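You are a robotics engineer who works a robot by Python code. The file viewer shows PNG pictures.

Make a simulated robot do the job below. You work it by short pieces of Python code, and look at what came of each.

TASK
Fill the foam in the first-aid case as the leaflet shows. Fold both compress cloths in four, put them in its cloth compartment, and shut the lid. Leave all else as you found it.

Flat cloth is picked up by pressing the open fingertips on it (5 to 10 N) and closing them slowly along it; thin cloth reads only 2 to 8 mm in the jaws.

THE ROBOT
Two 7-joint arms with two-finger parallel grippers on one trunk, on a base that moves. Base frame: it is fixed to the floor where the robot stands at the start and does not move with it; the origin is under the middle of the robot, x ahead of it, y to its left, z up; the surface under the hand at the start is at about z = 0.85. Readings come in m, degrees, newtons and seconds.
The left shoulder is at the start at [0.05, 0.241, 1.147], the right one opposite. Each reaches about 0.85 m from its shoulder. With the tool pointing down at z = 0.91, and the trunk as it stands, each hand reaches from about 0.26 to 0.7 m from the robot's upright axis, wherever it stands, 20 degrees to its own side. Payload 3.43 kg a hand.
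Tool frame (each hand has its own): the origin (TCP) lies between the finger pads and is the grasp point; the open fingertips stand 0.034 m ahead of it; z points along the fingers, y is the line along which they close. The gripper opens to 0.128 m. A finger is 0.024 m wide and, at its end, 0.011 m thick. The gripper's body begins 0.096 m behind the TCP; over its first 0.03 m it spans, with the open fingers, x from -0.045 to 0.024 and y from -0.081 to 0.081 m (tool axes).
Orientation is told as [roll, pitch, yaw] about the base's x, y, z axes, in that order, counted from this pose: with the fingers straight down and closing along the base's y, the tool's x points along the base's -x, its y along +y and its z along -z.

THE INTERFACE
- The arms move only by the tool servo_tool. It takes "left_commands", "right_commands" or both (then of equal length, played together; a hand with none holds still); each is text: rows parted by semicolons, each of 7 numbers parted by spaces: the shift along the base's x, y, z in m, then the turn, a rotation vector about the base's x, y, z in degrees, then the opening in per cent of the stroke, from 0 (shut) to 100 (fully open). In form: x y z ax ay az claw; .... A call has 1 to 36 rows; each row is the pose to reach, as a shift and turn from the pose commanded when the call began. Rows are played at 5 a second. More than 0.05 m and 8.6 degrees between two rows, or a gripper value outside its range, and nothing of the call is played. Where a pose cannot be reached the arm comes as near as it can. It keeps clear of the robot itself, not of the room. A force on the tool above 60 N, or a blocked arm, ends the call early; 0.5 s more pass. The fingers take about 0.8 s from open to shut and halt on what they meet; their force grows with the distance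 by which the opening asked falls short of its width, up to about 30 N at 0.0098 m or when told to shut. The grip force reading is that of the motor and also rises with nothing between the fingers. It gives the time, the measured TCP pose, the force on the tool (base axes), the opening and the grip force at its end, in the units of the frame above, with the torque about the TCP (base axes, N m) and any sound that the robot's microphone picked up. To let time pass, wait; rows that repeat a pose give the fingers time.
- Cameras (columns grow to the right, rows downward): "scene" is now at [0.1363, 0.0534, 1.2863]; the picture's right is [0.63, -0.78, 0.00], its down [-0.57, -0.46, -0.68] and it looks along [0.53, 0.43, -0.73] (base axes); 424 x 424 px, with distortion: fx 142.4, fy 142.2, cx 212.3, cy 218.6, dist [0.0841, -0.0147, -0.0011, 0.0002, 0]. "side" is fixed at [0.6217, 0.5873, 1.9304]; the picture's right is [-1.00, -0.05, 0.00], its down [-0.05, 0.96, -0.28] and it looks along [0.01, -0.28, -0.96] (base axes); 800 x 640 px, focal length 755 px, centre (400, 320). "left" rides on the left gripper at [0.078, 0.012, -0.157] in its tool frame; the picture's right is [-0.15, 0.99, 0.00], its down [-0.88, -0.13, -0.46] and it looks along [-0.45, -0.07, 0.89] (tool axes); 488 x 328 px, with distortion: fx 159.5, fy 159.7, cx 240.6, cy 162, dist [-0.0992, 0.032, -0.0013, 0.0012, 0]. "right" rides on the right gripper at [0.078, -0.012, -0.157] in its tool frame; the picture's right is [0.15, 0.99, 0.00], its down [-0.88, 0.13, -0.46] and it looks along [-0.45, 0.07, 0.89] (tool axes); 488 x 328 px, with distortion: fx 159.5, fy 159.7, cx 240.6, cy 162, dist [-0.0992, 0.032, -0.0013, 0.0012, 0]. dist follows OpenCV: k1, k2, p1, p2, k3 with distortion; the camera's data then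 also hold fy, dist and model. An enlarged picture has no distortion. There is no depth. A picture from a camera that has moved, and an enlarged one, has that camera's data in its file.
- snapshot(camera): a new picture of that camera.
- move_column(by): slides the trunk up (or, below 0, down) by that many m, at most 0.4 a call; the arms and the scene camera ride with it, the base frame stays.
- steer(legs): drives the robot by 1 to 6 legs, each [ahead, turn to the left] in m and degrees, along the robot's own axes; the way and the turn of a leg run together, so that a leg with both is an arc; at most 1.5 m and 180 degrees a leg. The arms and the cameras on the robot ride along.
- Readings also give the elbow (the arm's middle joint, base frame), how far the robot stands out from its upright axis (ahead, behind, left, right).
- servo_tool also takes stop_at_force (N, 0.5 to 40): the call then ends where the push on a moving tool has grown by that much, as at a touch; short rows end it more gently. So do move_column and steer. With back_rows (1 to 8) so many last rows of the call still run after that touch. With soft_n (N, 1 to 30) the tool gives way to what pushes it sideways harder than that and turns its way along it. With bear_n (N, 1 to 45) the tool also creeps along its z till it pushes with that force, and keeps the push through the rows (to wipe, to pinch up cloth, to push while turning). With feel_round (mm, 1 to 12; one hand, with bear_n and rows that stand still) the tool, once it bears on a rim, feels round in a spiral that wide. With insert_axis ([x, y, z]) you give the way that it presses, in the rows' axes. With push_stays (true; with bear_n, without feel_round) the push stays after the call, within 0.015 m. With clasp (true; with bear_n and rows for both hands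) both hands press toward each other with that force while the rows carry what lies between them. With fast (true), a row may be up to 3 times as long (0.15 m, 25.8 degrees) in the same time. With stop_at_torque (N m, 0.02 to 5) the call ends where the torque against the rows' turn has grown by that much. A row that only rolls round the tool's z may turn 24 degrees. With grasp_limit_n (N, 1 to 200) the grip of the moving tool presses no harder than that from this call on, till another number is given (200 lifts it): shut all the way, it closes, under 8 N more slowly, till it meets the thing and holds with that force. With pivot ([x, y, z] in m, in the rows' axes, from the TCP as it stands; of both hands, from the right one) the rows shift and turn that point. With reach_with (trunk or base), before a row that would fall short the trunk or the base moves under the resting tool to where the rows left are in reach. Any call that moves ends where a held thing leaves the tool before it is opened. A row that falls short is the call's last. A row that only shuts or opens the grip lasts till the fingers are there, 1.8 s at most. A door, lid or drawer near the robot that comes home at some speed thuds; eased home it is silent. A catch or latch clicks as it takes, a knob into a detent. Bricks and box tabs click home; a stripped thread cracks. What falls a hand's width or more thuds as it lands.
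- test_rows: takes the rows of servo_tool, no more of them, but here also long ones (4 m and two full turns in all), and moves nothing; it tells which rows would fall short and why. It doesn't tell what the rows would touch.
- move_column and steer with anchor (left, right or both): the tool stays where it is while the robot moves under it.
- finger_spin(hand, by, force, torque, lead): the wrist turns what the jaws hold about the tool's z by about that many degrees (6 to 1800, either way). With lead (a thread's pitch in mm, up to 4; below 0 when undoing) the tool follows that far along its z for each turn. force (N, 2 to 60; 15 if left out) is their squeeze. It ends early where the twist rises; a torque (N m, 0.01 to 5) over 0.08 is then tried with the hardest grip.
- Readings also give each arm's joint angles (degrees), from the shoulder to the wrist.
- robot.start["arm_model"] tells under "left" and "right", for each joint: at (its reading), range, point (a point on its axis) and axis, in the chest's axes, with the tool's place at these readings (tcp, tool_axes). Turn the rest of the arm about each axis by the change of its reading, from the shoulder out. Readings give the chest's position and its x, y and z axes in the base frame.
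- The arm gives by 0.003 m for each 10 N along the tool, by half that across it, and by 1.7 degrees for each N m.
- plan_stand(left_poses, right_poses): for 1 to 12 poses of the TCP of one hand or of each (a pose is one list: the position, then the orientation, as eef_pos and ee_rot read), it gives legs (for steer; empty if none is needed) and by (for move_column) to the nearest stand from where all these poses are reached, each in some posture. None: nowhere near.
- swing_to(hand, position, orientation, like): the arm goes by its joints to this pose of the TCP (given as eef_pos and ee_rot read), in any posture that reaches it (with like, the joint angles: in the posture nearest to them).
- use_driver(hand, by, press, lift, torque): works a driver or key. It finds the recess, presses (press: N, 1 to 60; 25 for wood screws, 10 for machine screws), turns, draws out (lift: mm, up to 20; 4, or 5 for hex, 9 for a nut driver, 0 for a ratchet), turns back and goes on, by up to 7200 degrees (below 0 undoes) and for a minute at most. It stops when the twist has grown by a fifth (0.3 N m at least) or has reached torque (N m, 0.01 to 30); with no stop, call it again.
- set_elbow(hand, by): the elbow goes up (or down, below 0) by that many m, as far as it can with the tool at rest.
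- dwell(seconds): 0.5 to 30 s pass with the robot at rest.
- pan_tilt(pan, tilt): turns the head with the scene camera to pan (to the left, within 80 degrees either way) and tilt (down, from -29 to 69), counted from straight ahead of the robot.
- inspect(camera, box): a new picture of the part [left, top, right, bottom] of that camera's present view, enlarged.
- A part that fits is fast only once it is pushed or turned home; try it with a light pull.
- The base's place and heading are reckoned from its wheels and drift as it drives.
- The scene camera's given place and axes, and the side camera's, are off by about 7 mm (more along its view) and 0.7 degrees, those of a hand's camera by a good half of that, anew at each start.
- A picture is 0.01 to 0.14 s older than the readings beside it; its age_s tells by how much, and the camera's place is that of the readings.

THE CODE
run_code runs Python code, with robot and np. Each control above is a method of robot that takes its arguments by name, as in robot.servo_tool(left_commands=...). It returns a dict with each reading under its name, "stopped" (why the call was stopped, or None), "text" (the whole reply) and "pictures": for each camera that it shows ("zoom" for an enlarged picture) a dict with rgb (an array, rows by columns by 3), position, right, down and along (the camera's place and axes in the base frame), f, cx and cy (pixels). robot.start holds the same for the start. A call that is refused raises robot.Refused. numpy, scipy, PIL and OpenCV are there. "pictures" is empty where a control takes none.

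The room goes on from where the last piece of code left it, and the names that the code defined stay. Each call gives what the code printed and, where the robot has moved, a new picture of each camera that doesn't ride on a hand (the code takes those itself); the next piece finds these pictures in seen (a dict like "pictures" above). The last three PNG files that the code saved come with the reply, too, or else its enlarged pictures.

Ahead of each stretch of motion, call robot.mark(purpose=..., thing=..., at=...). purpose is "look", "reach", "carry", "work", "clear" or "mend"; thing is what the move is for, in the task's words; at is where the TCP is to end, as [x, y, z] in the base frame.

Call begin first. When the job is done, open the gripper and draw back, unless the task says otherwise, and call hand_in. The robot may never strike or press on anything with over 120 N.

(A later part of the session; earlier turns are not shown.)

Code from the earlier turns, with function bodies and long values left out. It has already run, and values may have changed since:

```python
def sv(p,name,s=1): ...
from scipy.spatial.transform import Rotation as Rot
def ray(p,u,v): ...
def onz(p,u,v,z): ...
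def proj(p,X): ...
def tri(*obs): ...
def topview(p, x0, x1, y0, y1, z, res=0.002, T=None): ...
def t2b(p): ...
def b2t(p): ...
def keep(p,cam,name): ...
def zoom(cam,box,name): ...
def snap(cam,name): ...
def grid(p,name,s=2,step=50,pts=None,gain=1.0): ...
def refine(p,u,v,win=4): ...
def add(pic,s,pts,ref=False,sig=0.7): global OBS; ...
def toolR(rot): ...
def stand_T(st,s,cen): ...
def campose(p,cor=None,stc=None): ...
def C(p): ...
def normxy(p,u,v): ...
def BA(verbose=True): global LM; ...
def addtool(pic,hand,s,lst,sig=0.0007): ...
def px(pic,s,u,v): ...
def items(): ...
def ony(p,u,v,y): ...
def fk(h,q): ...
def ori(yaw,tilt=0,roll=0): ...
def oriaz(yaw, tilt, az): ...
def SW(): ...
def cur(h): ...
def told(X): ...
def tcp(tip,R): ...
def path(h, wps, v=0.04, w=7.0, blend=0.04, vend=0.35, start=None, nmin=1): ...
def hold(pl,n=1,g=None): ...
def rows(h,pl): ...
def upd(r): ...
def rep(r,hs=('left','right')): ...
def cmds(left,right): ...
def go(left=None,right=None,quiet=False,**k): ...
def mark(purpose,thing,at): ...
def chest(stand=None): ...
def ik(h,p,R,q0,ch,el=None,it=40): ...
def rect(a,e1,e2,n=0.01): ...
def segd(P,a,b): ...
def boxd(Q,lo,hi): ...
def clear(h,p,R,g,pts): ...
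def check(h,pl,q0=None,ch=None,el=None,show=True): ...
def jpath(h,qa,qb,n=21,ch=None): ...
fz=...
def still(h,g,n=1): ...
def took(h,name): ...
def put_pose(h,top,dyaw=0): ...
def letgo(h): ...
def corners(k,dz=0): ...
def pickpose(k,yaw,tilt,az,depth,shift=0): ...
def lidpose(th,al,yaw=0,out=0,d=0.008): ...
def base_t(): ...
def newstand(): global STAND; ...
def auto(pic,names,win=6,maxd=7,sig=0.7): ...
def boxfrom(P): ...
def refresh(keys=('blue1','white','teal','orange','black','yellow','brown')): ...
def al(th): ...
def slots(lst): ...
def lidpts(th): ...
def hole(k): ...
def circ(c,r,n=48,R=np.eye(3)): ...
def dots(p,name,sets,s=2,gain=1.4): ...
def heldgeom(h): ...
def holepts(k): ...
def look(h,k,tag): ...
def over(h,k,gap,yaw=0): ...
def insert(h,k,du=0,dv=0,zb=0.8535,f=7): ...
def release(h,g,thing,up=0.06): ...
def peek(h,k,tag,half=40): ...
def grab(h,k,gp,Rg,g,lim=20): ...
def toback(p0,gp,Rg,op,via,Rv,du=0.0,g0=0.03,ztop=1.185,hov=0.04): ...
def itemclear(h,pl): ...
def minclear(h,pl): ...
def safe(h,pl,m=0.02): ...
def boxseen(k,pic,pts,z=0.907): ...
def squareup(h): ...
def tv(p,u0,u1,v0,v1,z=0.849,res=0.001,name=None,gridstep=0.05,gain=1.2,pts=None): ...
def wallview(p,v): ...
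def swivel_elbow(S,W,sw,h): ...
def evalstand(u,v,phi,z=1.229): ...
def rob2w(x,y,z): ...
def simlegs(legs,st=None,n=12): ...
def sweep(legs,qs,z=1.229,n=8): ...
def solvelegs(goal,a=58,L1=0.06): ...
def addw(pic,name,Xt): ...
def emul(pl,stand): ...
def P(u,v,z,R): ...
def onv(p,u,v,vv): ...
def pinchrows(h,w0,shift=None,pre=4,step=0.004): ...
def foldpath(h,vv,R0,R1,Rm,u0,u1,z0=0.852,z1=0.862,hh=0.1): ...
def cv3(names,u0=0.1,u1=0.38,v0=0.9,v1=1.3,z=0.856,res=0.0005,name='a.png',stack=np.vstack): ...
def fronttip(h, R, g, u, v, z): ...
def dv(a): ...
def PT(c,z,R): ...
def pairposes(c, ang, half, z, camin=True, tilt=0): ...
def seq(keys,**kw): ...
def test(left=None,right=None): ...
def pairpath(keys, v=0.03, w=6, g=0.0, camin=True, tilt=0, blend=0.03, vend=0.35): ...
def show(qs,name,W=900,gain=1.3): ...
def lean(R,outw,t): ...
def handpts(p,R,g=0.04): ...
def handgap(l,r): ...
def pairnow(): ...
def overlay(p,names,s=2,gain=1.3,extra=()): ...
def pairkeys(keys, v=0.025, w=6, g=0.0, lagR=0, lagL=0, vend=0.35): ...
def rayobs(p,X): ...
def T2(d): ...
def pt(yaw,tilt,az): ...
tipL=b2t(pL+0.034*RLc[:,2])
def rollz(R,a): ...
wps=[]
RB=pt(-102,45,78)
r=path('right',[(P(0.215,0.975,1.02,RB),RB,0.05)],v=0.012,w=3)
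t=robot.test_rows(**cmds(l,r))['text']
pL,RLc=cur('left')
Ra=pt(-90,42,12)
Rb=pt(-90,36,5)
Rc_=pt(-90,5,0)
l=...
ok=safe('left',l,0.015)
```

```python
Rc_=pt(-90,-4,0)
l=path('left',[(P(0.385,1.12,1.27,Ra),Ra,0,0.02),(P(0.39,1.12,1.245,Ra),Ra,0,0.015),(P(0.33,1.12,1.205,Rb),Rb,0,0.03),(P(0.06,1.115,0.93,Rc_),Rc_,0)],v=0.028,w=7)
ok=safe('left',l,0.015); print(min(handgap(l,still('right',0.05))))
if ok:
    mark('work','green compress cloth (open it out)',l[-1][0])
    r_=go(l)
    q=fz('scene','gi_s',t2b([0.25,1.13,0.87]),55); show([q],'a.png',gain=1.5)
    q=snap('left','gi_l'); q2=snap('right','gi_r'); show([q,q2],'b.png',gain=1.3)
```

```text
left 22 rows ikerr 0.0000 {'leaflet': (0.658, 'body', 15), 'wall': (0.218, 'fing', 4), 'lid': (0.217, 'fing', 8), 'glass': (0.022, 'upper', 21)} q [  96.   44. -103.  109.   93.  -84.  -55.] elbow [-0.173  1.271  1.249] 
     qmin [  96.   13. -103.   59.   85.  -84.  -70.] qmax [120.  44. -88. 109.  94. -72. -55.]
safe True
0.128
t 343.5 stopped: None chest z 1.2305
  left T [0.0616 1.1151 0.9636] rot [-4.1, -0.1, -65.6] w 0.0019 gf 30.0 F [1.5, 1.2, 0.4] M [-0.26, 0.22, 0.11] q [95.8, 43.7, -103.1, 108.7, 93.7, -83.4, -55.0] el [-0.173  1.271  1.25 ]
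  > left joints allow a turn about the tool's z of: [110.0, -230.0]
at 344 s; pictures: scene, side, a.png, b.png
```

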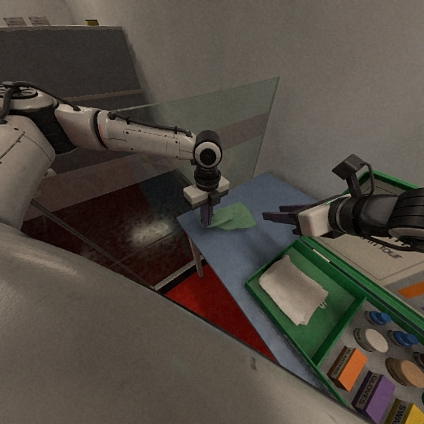

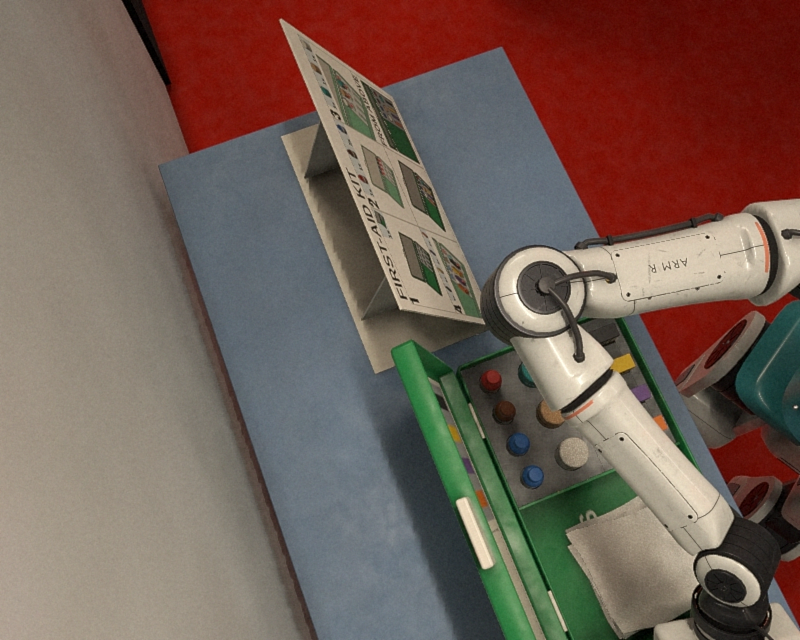

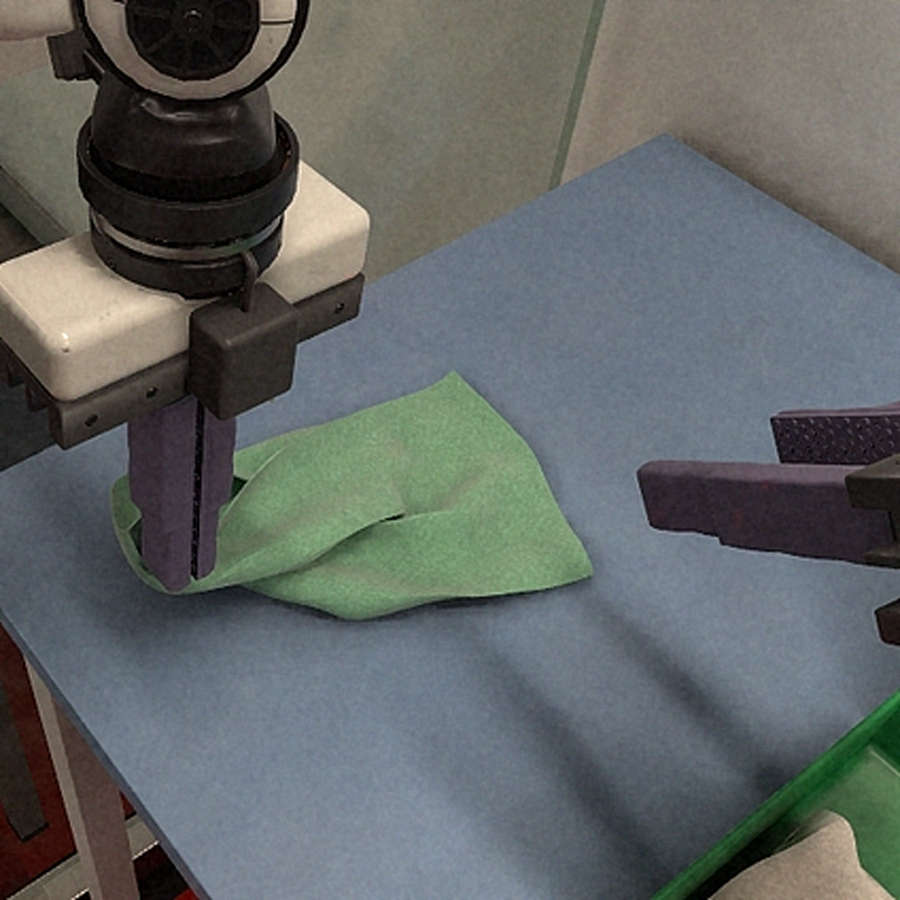

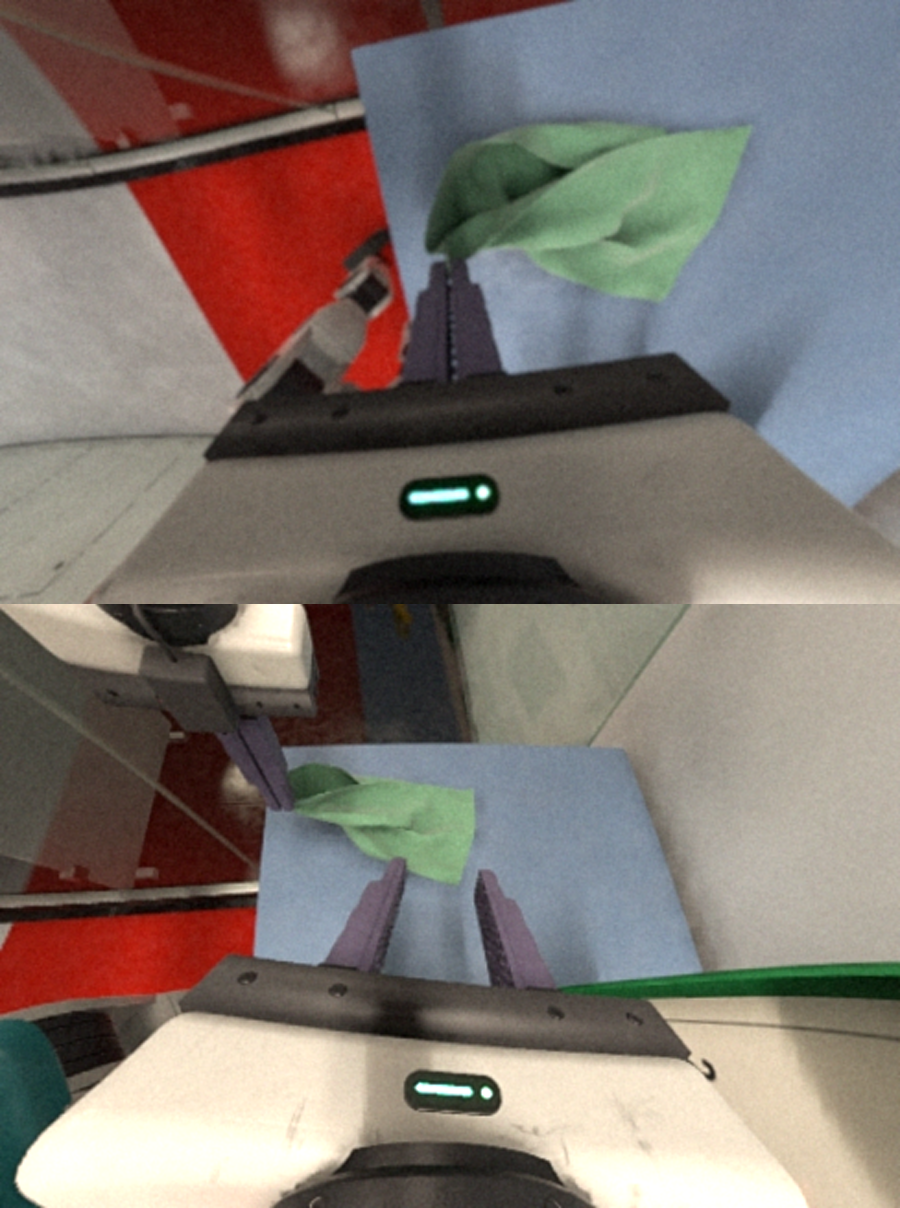

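```python
q=fz('left','gj_l',t2b([0.18,1.15,0.87]),72); q2=fz('right','gj_r',t2b([0.19,1.14,0.87]),48); show([q,q2],'a.png',gain=1.4)
sv(np.vstack([tv(x,0.02,0.36,1.02,1.28,z=0.853,res=0.0005,gridstep=0.02,gain=1.3) for x in(q,q2)]),'b.png')
```

```text
at 344 s; pictures: a.png, b.png
```

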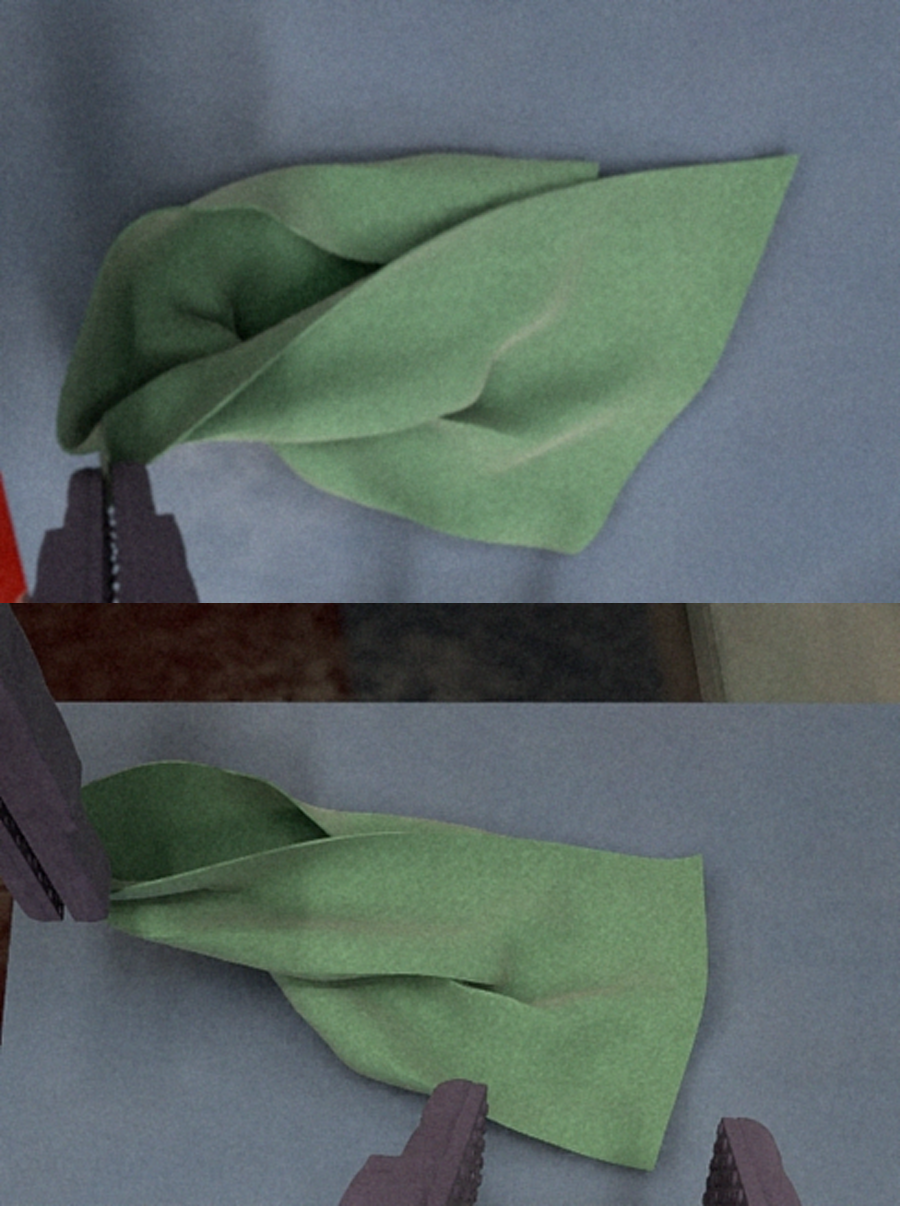

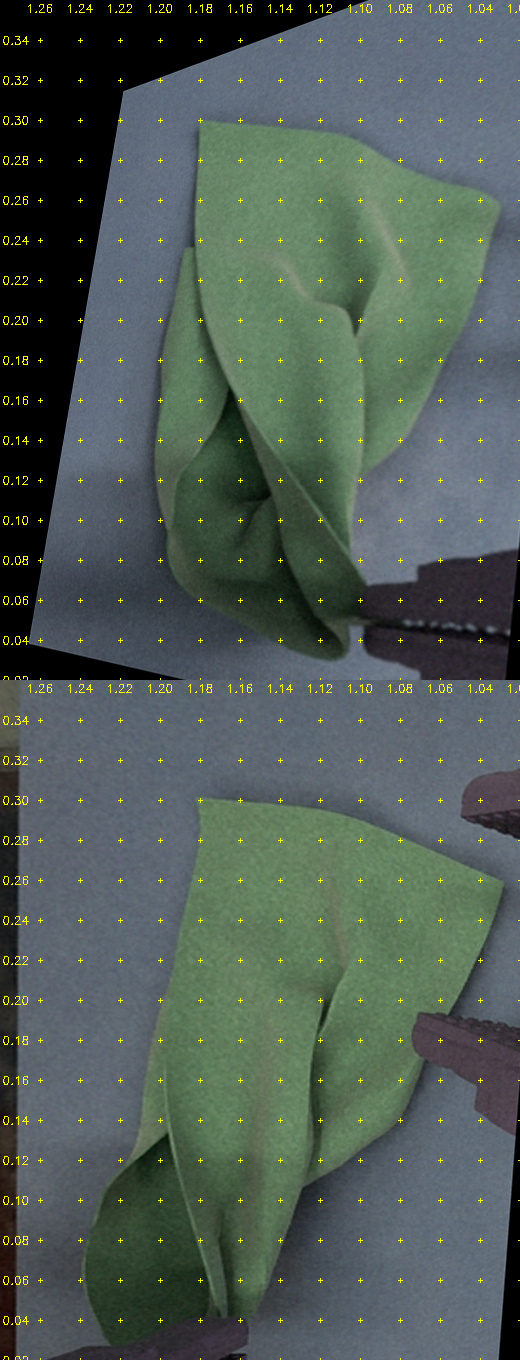

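```python
RD=lean(pt(70,33,70),-20,2)
hD=P(0.283,1.158,0.89,RD)
Ra=pt(-45,38,76); Rb=pt(15,33,73)
r=path('right',[(P(0.225,0.99,1.005,Ra),Ra,0.04),(P(0.25,1.05,0.975,Rb),Rb,0.032),(P(0.275,1.135,0.925,RD),RD,0.028,0.02),(hD,RD,0.028)],v=0.025,w=8.3)
ok=safe('right',r,0.03); print(handgap(still('left',0),r))
check('right',r+[(P(0.29,1.1705,0.857,RD),RD,0.028)])
```

```text
right 25 rows ikerr 0.0000 {'leaflet': (0.138, 'upper', 0), 'wall': (0.282, 'body', 24), 'lid': (0.062, 'body', 14), 'glass': (0.165, 'fing', 24)} q [  91.   -3. -117.   58.  -86.   36. -155.] elbow [0.203 0.739 1.225] 
     qmin [  91.   -3. -119.   58. -119.   36. -155.] qmax [ 109.   43. -102.  123.  -86.   46.   42.]
safe True
[0.147, 0.141, 0.135, 0.132, 0.13, 0.126, 0.119, 0.111, 0.104, 0.1, 0.097, 0.095, 0.092, 0.084, 0.074, 0.067, 0.06, 0.054, 0.05, 0.048, 0.047, 0.048, 0.047, 0.049, 0.049]
right 26 rows ikerr 0.0000 {'leaflet': (0.138, 'upper', 0), 'wall': (0.275, 'body', 25), 'lid': (0.062, 'body', 14), 'glass': (0.153, 'fing', 25)} q [  84.   -7. -116.   47.  -84.   35. -162.] elbow [0.187 0.756 1.192] 
     qmin [  84.   -7. -119.   47. -119.   35. -162.] qmax [ 109.   43. -102.  123.  -84.   46.   42.]
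at 344 s; pictures: scene, side
```

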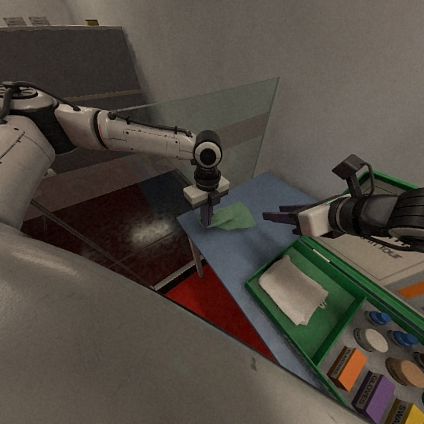

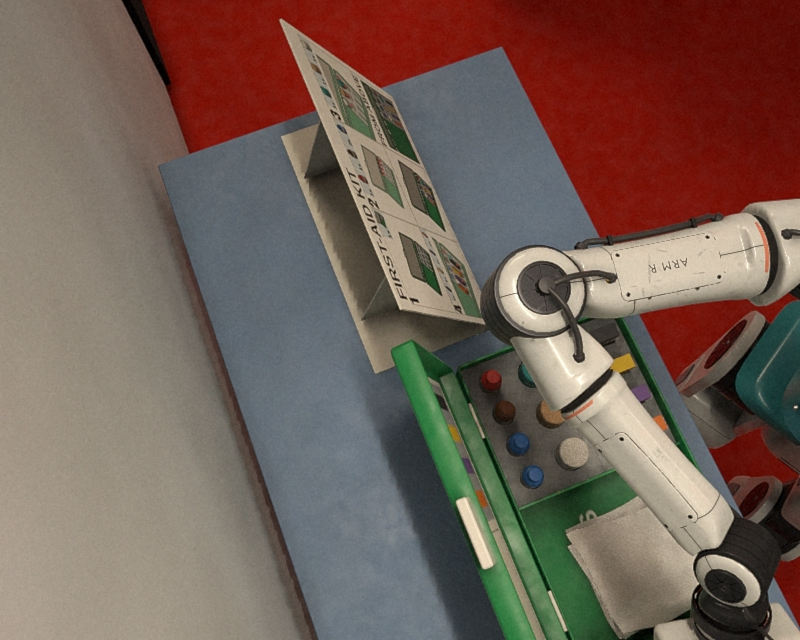

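```python
mark('reach','green compress cloth (second corner)',P(0.29,1.1705,0.857,RD))
r_=go(None,r)
q=fz('right','gk_r',t2b([0.29,1.165,0.853]),50); show([q],'a.png',gain=1.5)
sv(tv(q,0.22,0.34,1.10,1.22,z=0.852,res=0.00015,gridstep=0.01,gain=1.5),'b.png')
```

```text
t 349.1 stopped: None chest z 1.2299
  right T [0.2772 1.1403 0.919 ] rot [2.4, -32.7, 93.1] w 0.0297 gf 0.1 F [1.7, 1.0, -1.0] M [-0.07, 0.18, 0.12] q [90.3, -3.0, -116.0, 57.3, -86.9, 37.0, -155.4] el [0.203 0.738 1.223]
  > right joints allow a turn about the tool's z of: [340.0, -10.0]
at 349 s; pictures: scene, side, a.png, b.png
```

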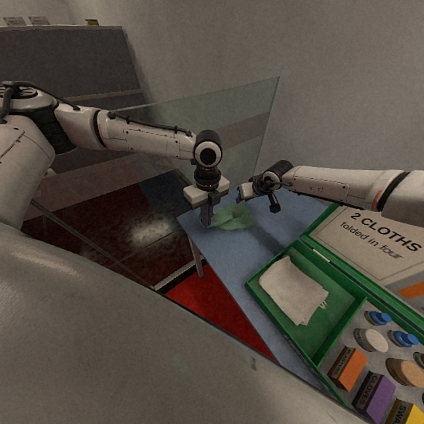

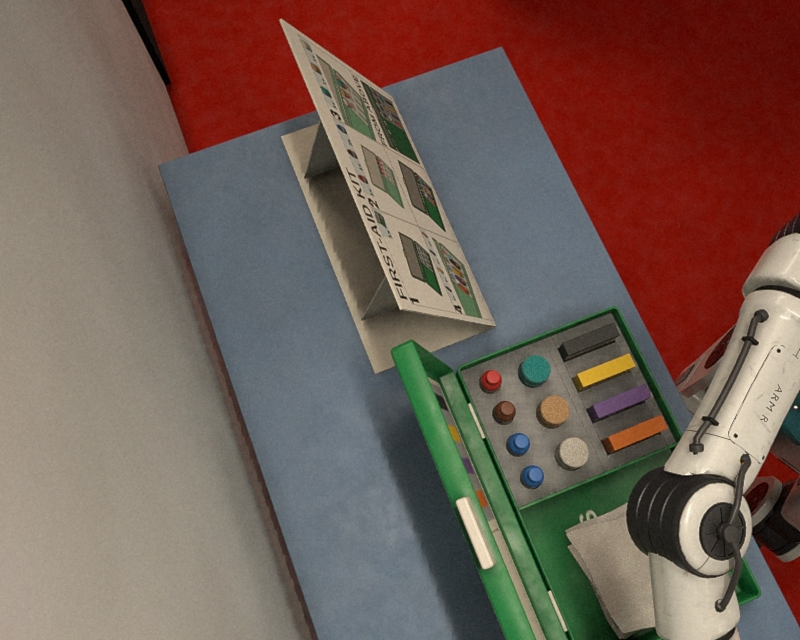

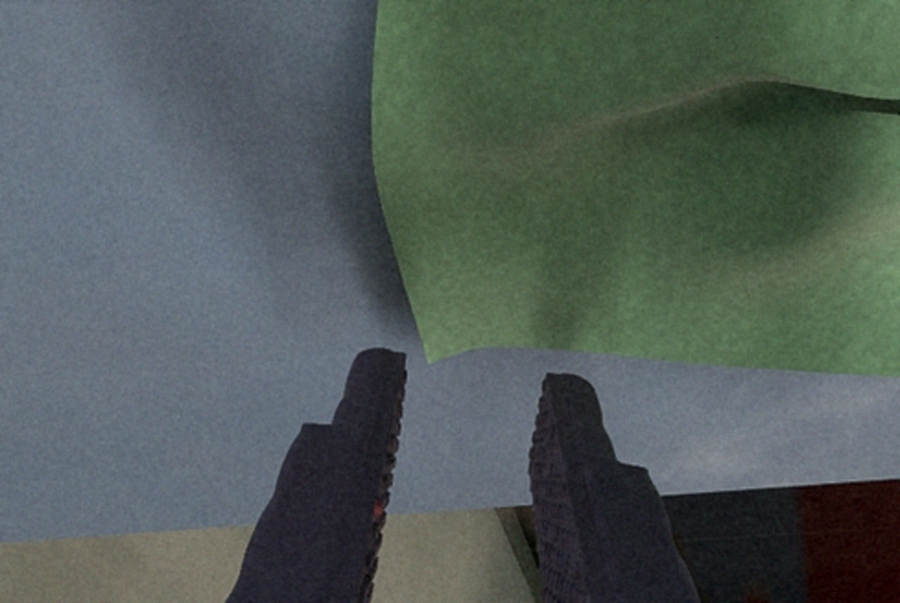

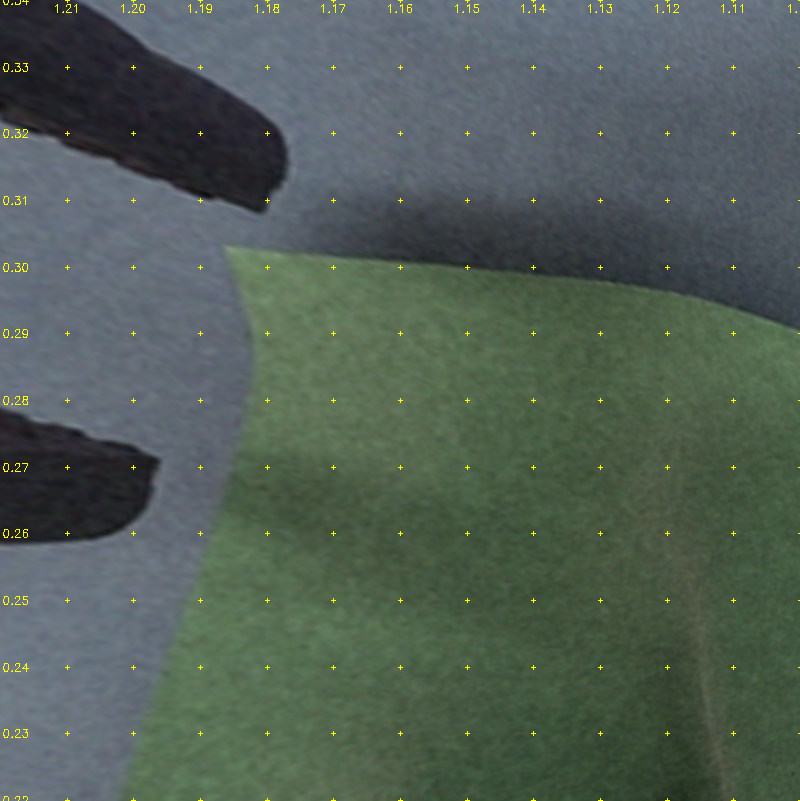

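```python
tD=P(0.2915,1.1715,0.859,RD)
for b_ in(-.014,.014): print(b2t(tD+RD@np.array([0.012,b_,0.034])).round(4))
r_=go(None,path('right',[(tD,RD,0.028)],v=0.014))
p,R=cur('right'); sh=0.011*T2(dv(160))
pl=[(p,R,0.028)]*4+[(p+sh*i/7,R,0.028*(1-i/7)) for i in range(1,8)]
r_=go(None,hold(pl,3),bear_n=7)
q=fz('right','gl_r',t2b([0.285,1.165,0.853]),40); show([q],'a.png',gain=1.6)
q=fz('left','gl_l',t2b([0.28,1.165,0.86]),36); show([q],'b.png',gain=1.6)
```

```text
[0.301  1.1573 0.852 ]
[0.2747 1.1669 0.853 ]
t 350.4 stopped: None chest z 1.2299
  right T [0.2863 1.153  0.8868] rot [2.4, -33.1, 93.1] w 0.0297 gf 0.0 F [1.0, 3.9, 0.4] M [-0.48, 0.06, 0.13] q [84.0, -7.0, -114.7, 46.6, -85.2, 36.0, -162.9] el [0.188 0.755 1.19 ]
  > right joints allow a turn about the tool's z of: [350.0, -10.0]
t 353.4 stopped: None chest z 1.23
  right T [0.2794 1.1627 0.8859] rot [2.1, -33.4, 93.3] w 0.0057 gf 4.9 F [2.6, 2.6, 10.6] M [-0.24, 0.29, 0.15] q [83.2, -9.2, -114.6, 43.9, -85.4, 36.1, -163.1] el [0.179 0.763 1.186]
  > right joints allow a turn about the tool's z of: [350.0, -10.0]
at 353 s; pictures: scene, side, a.png, b.png
```

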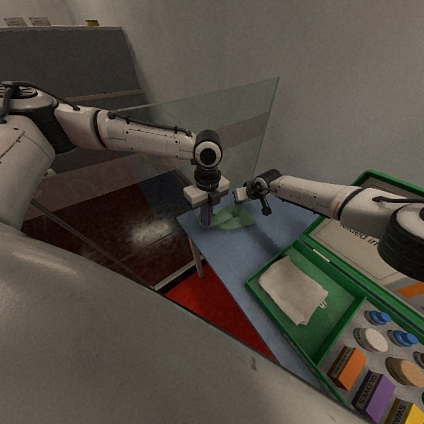

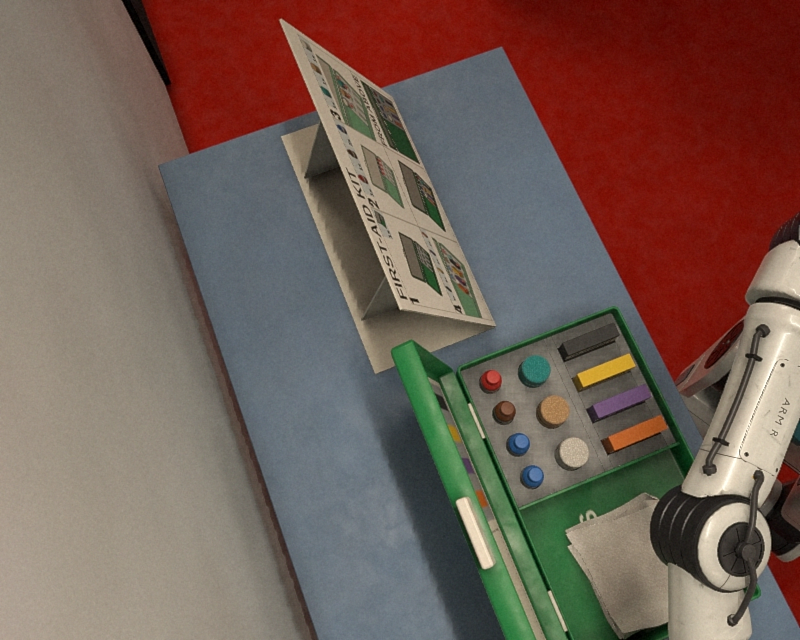

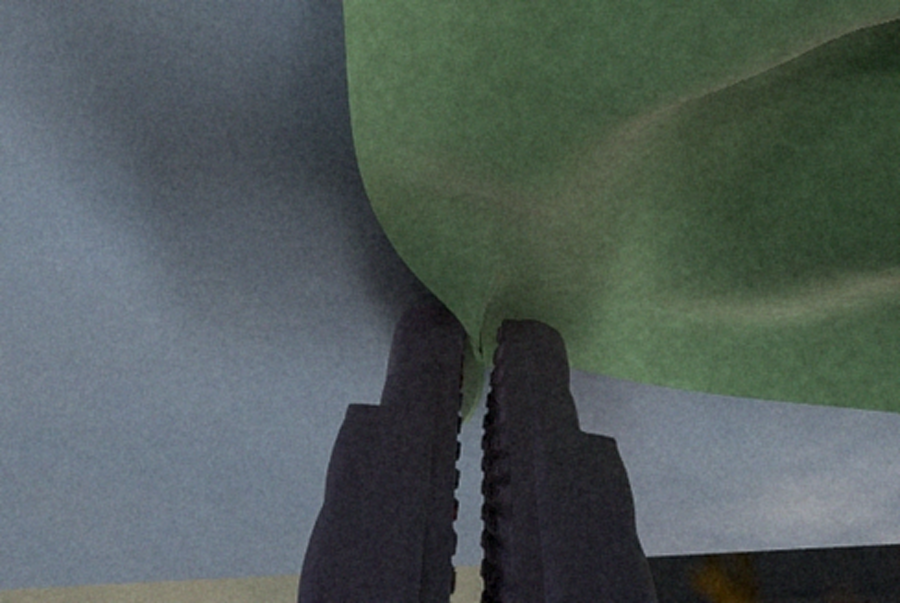

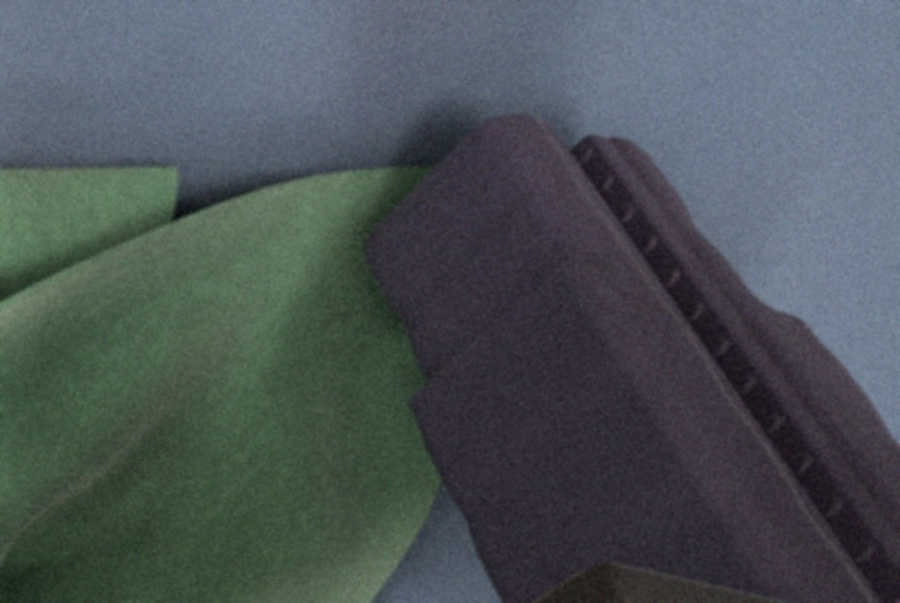

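```python
p,R=cur('right')
r=[(p+[0,0,0.0035],R,0)]*3+path('right',[(p+[0,0,0.045]-0.02*T2(dv(60)),R,0)],v=0.012,start=(p+[0,0,0.0035],R,0))
mark('work','green compress cloth (open it out)',t2b([0.22,0.94,1.2]))
r_=go(None,r)
q=fz('right','gm_r',cur('right')[0]+0.03*R[:,2],50); show([q],'a.png',gain=1.6)
q=fz('left','gm_l',t2b([0.2,1.15,0.88]),70); show([q],'b.png',gain=1.5)
```

```text
t 355.5 stopped: None chest z 1.2299
  right T [0.267  1.1447 0.9248] rot [2.1, -33.2, 93.3] w 0.0019 gf 29.7 F [0.5, 2.9, -2.2] M [0.05, 0.18, 0.09] q [91.2, -3.5, -116.1, 59.1, -88.9, 37.0, -152.2] el [0.202 0.741 1.228]
  > right joints allow a turn about the tool's z of: [330.0, -20.0]
at 356 s; pictures: scene, side, a.png, b.png
```

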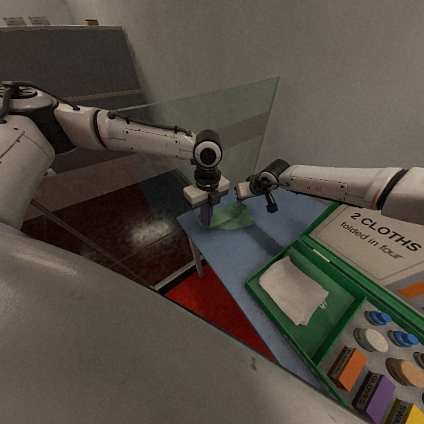

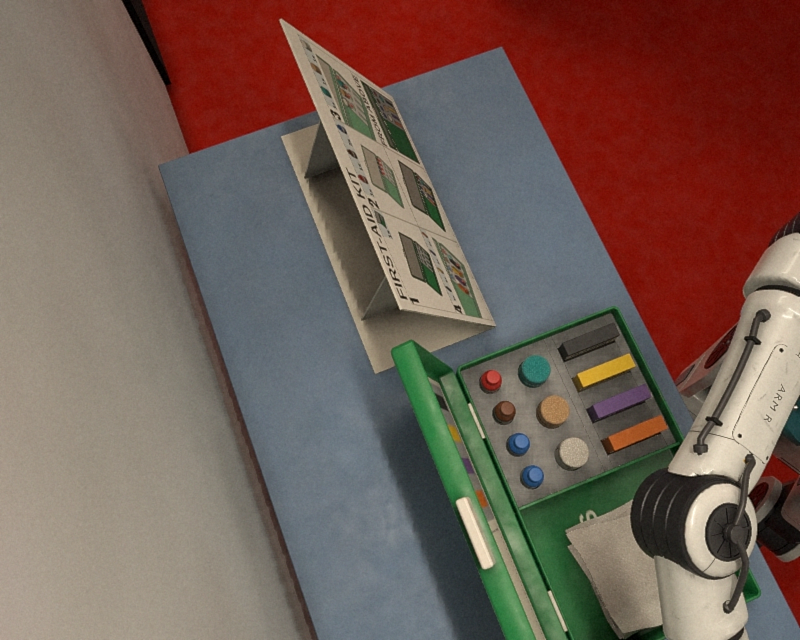

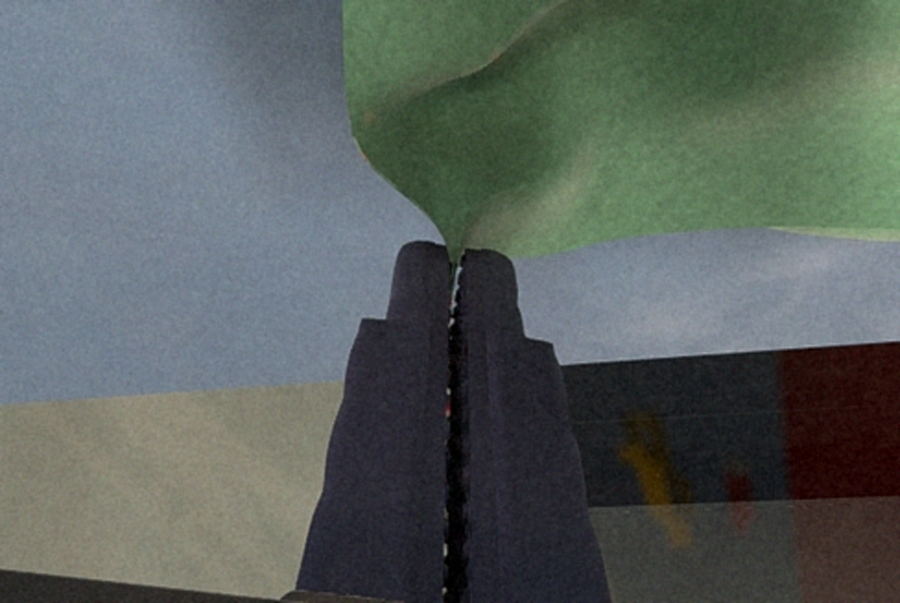

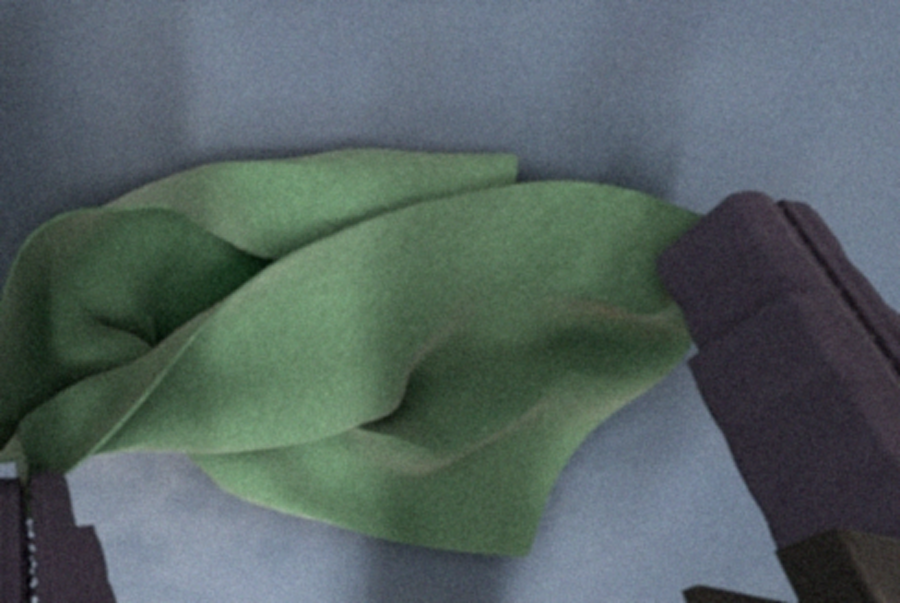

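```python
def slerp(Ra,Rb,t): return Rot.from_rotvec(t*Rot.from_matrix(Rb@Ra.T).as_rotvec()).as_matrix()@Ra
from scipy.interpolate import PchipInterpolator
def duo(keys,v=0.028,w=7,g=0.0,vend=0.35):
    # keys: (tipL,RL,tipR,RR); smooth, synchronised rows through them
    pl_,pr_=cur('left'),cur('right')
    K=[(b2t(pl_[0]+0.034*pl_[1][:,2]),pl_[1],b2t(pr_[0]+0.034*pr_[1][:,2]),pr_[1])]+[(np.array(a,float),b,np.array(c,float),d) for a,b,c,d in keys]
    ang=lambda A,B:np.degrees(Rot.from_matrix(B@A.T).magnitude())
    s=np.r_[0,np.cumsum([max(np.linalg.norm(b[0]-a[0])/v,np.linalg.norm(b[2]-a[2])/v,ang(a[1],b[1])/w,ang(a[3],b[3])/w) for a,b in zip(K[:-1],K[1:])])]
    fl=PchipInterpolator(s,[k[0] for k in K]); fr=PchipInterpolator(s,[k[2] for k in K]); n=1
    while True:
        k=np.arange(n); sp=np.minimum(1,np.minimum(0.45+0.3*k,vend+0.3*(n-1-k)))
        if sp.sum()>=s[-1]: break
        n+=1
    L=[];Rr=[]
    for x in np.cumsum(sp)/sp.sum()*s[-1]:
        j=min(max(np.searchsorted(s,x)-1,0),len(K)-2); t=np.clip((x-s[j])/(s[j+1]-s[j]),0,1)
        A=slerp(K[j][1],K[j+1][1],t); B=slerp(K[j][3],K[j+1][3],t)
        L.append((P(*fl(x),A),A,g)); Rr.append((P(*fr(x),B),B,g))
    return L,Rr
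def tipd(L,Rr): return [round(float(np.linalg.norm(a[0]+0.034*a[1][:,2]-b[0]-0.034*b[1][:,2])),3) for a,b in zip(L,Rr)]
L,Rr=duo([((0.075,1.15,1.0),pt(-80,2,0),(0.275,1.08,0.99),pt(50,27,55)),((0.14,1.18,1.10),pt(-62,10,0),(0.265,0.985,1.10),pt(20,20,30)),((0.235,1.19,1.185),pt(-45,20,0),(0.235,0.94,1.185),pt(-10,20,0))],v=0.022,w=6)
check('left',L); check('right',Rr); print(tipd(L,Rr)); print(handgap(L,Rr)); t=robot.test_rows(**cmds(L,Rr))['text']; print(t[:300])
```

```text
left 20 rows ikerr 0.0000 {'leaflet': (0.663, 'body', 0), 'wall': (0.354, 'body', 19), 'lid': (0.268, 'body', 0), 'glass': (0.02, 'upper', 2)} q [114.  32. -91.  71. 102. -88. -33.] elbow [-0.139  1.232  1.342] 
     qmin [  97.   32. -103.   71.   94.  -90.  -54.] qmax [114.  50. -91. 110. 102. -84. -33.]
right 20 rows ikerr 0.0000 {'leaflet': (0.305, 'upper', 2), 'wall': (0.293, 'body', 0), 'lid': (0.087, 'body', 10), 'glass': (0.172, 'fing', 0)} q [ 138.    8. -112.   85.  -62.   86.  -74.] elbow [0.15  0.64  1.453] 
     qmin [  93.   -3. -118.   62.  -91.   38. -149.] qmax [ 138.   12. -112.   89.  -62.   86.  -74.]
[0.219, 0.216, 0.213, 0.211, 0.21, 0.211, 0.213, 0.215, 0.218, 0.221, 0.224, 0.228, 0.231, 0.234, 0.236, 0.239, 0.242, 0.245, 0.248, 0.25]
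[0.039, 0.042, 0.048, 0.054, 0.062, 0.07, 0.081, 0.093, 0.102, 0.109, 0.116, 0.122, 0.124, 0.124, 0.123, 0.124, 0.125, 0.119, 0.114, 0.112]
every row is in reach
at 356 s; pictures: scene, side
```

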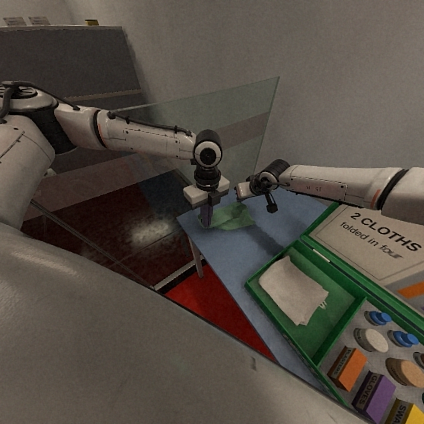

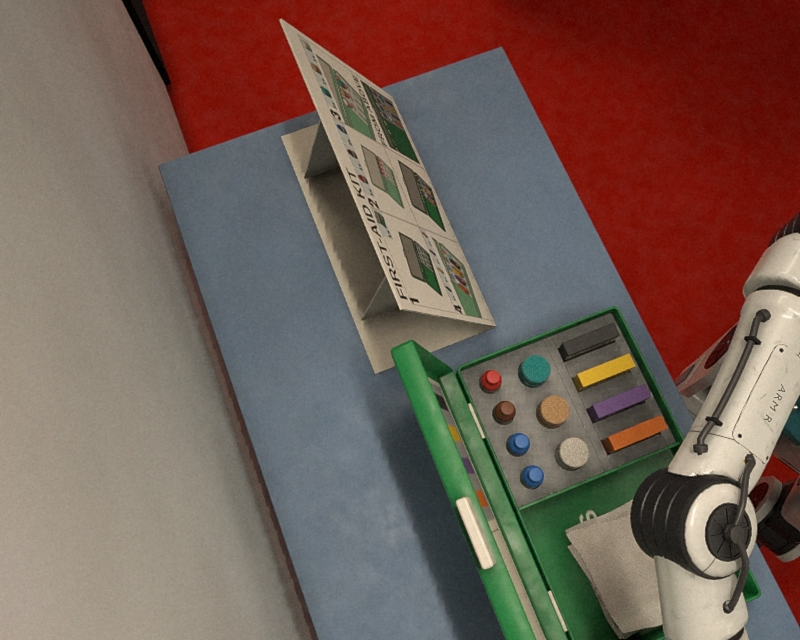

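```python
mark('work','green compress cloth (open it out)',Rr[-1][0])
r_=go(L,Rr)
q=fz('scene','gn_s',t2b([0.235,1.065,1.04]),85); show([q],'a.png',gain=1.5)
q=snap('left','gn_l'); q2=snap('right','gn_r'); show([q,q2],'b.png',gain=1.3)
```

```text
t 360.0 stopped: None chest z 1.23
  left T [0.2238 1.19   1.217 ] rot [14.7, -14.1, -22.4] w 0.0019 gf 29.8 F [-1.1, 1.7, -0.2] M [-0.25, -0.1, -0.28] q [114.4, 32.5, -91.2, 71.7, 101.9, -87.9, -33.1] el [-0.139  1.232  1.342]
  right T [0.2239 0.9403 1.217 ] rot [3.8, -19.3, 13.8] w 0.0019 gf 29.8 F [-1.0, 2.6, 0.1] M [-0.21, -0.22, -0.32] q [137.6, 8.5, -112.4, 85.3, -61.6, 85.8, -74.7] el [0.15  0.639 1.453]
  > left joints allow a turn about the tool's z of: [140.0, -210.0]
  > right joints allow a turn about the tool's z of: [270.0, -100.0]
at 361 s; pictures: scene, side, a.png, b.png
```

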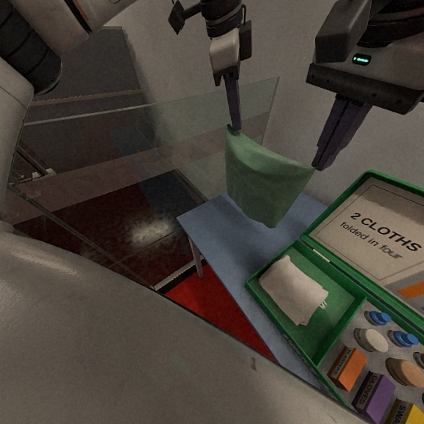

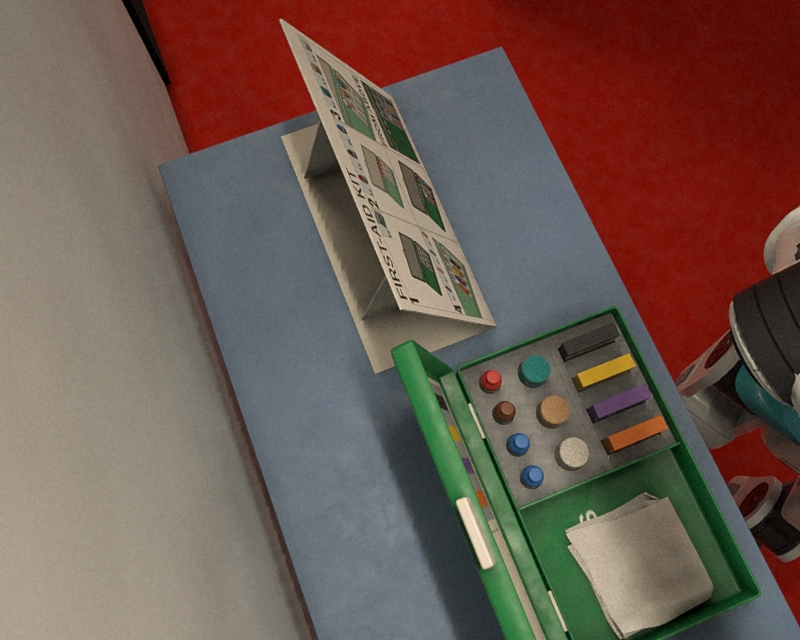

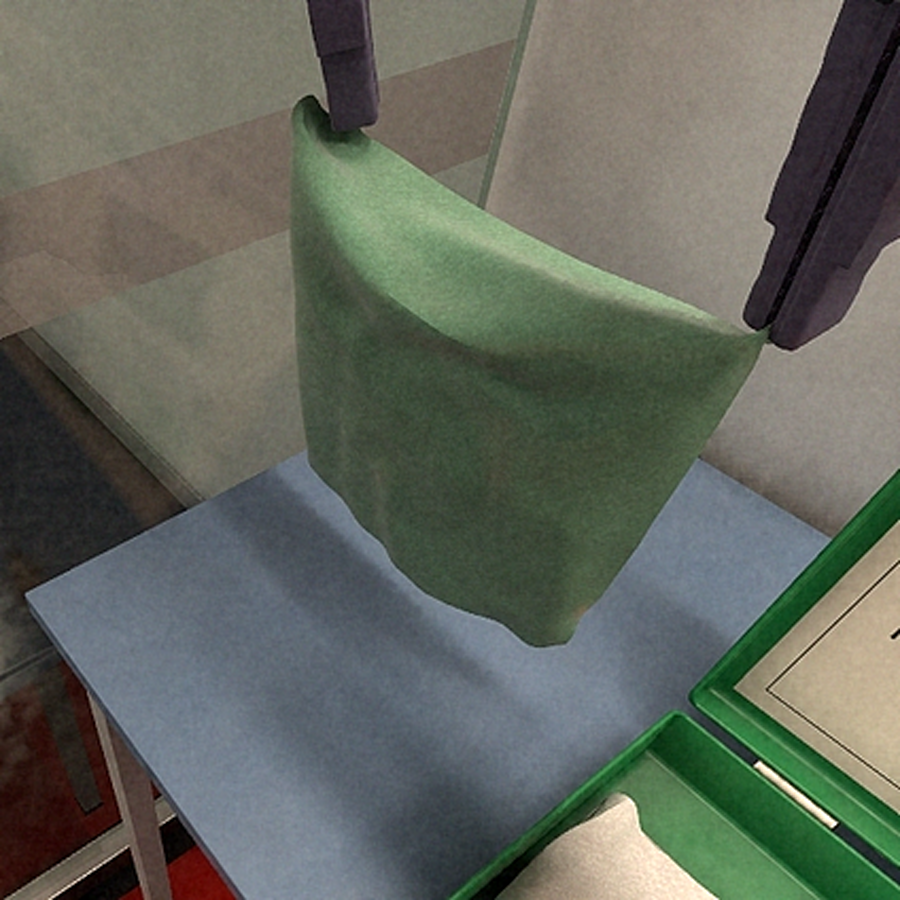

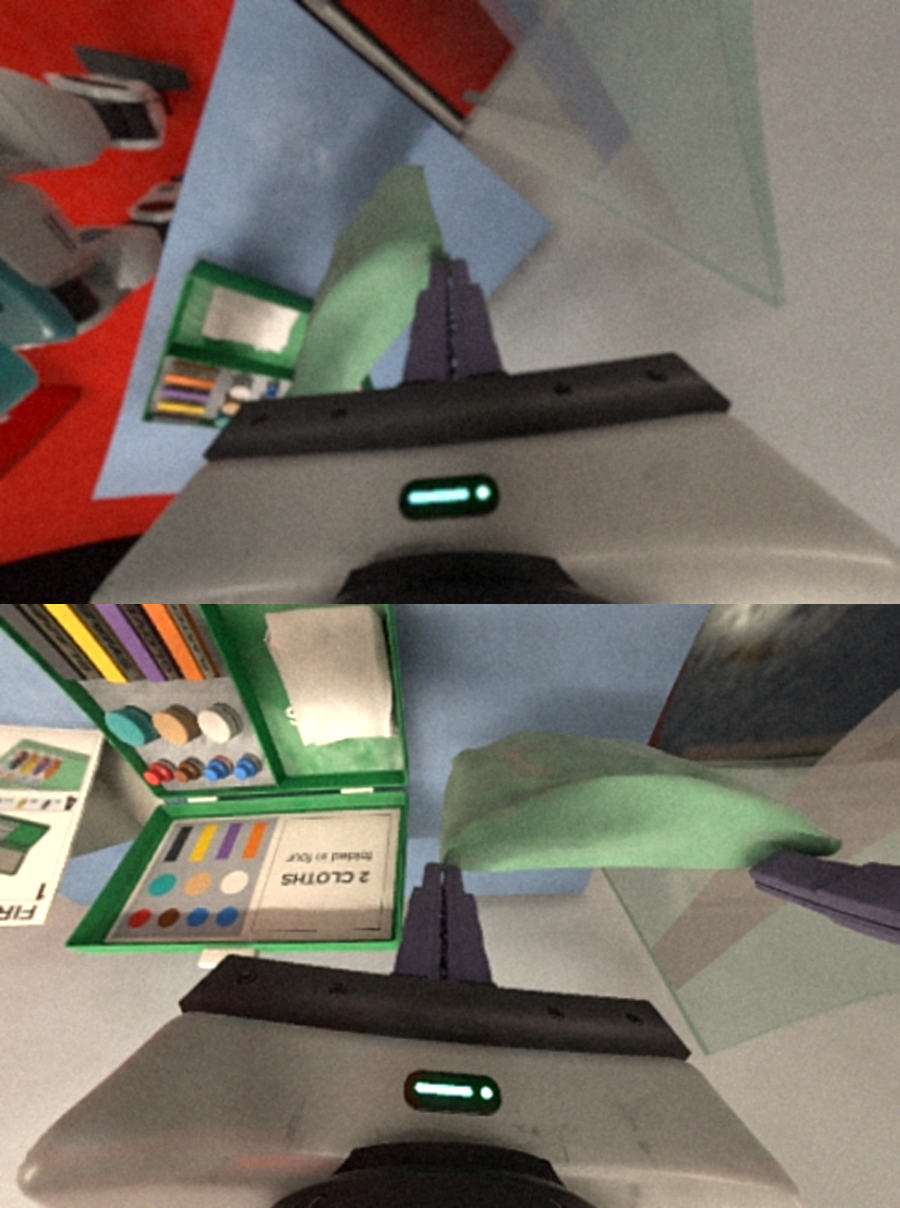

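```python
RLg=cur('left')[1]; RRg=cur('right')[1]
L,Rr=duo([((0.235,1.198,1.185),RLg,(0.235,0.932,1.185),RRg)],v=0.004)
r_=go(hold(L,2),hold(Rr,2))
q=fz('scene','go_s',t2b([0.235,1.065,1.04]),85); show([q],'a.png',gain=1.5)
q=zoom('left',[130,70,290,230],'go_l'); q2=zoom('right',[220,40,480,190],'go_r'); show([q,q2],'b.png',gain=1.3)
```

```text
t 362.9 stopped: None chest z 1.23
  left T [0.2231 1.1963 1.2166] rot [14.2, -13.9, -22.5] w 0.0019 gf 29.9 F [1.2, 0.1, 0.1] M [-0.58, 0.07, -0.31] q [114.2, 32.5, -91.0, 70.2, 102.0, -88.5, -34.7] el [-0.139  1.232  1.341]
  right T [0.2238 0.9328 1.2167] rot [4.1, -19.3, 13.7] w 0.0019 gf 30.2 F [-3.4, 5.6, 0.3] M [-0.1, -0.35, -0.31] q [138.1, 10.0, -112.3, 87.5, -61.8, 85.4, -74.1] el [0.152 0.631 1.455]
  > left joints allow a turn about the tool's z of: [130.0, -210.0]
  > right joints allow a turn about the tool's z of: [270.0, -100.0]
at 364 s; pictures: scene, side, a.png, b.png
```

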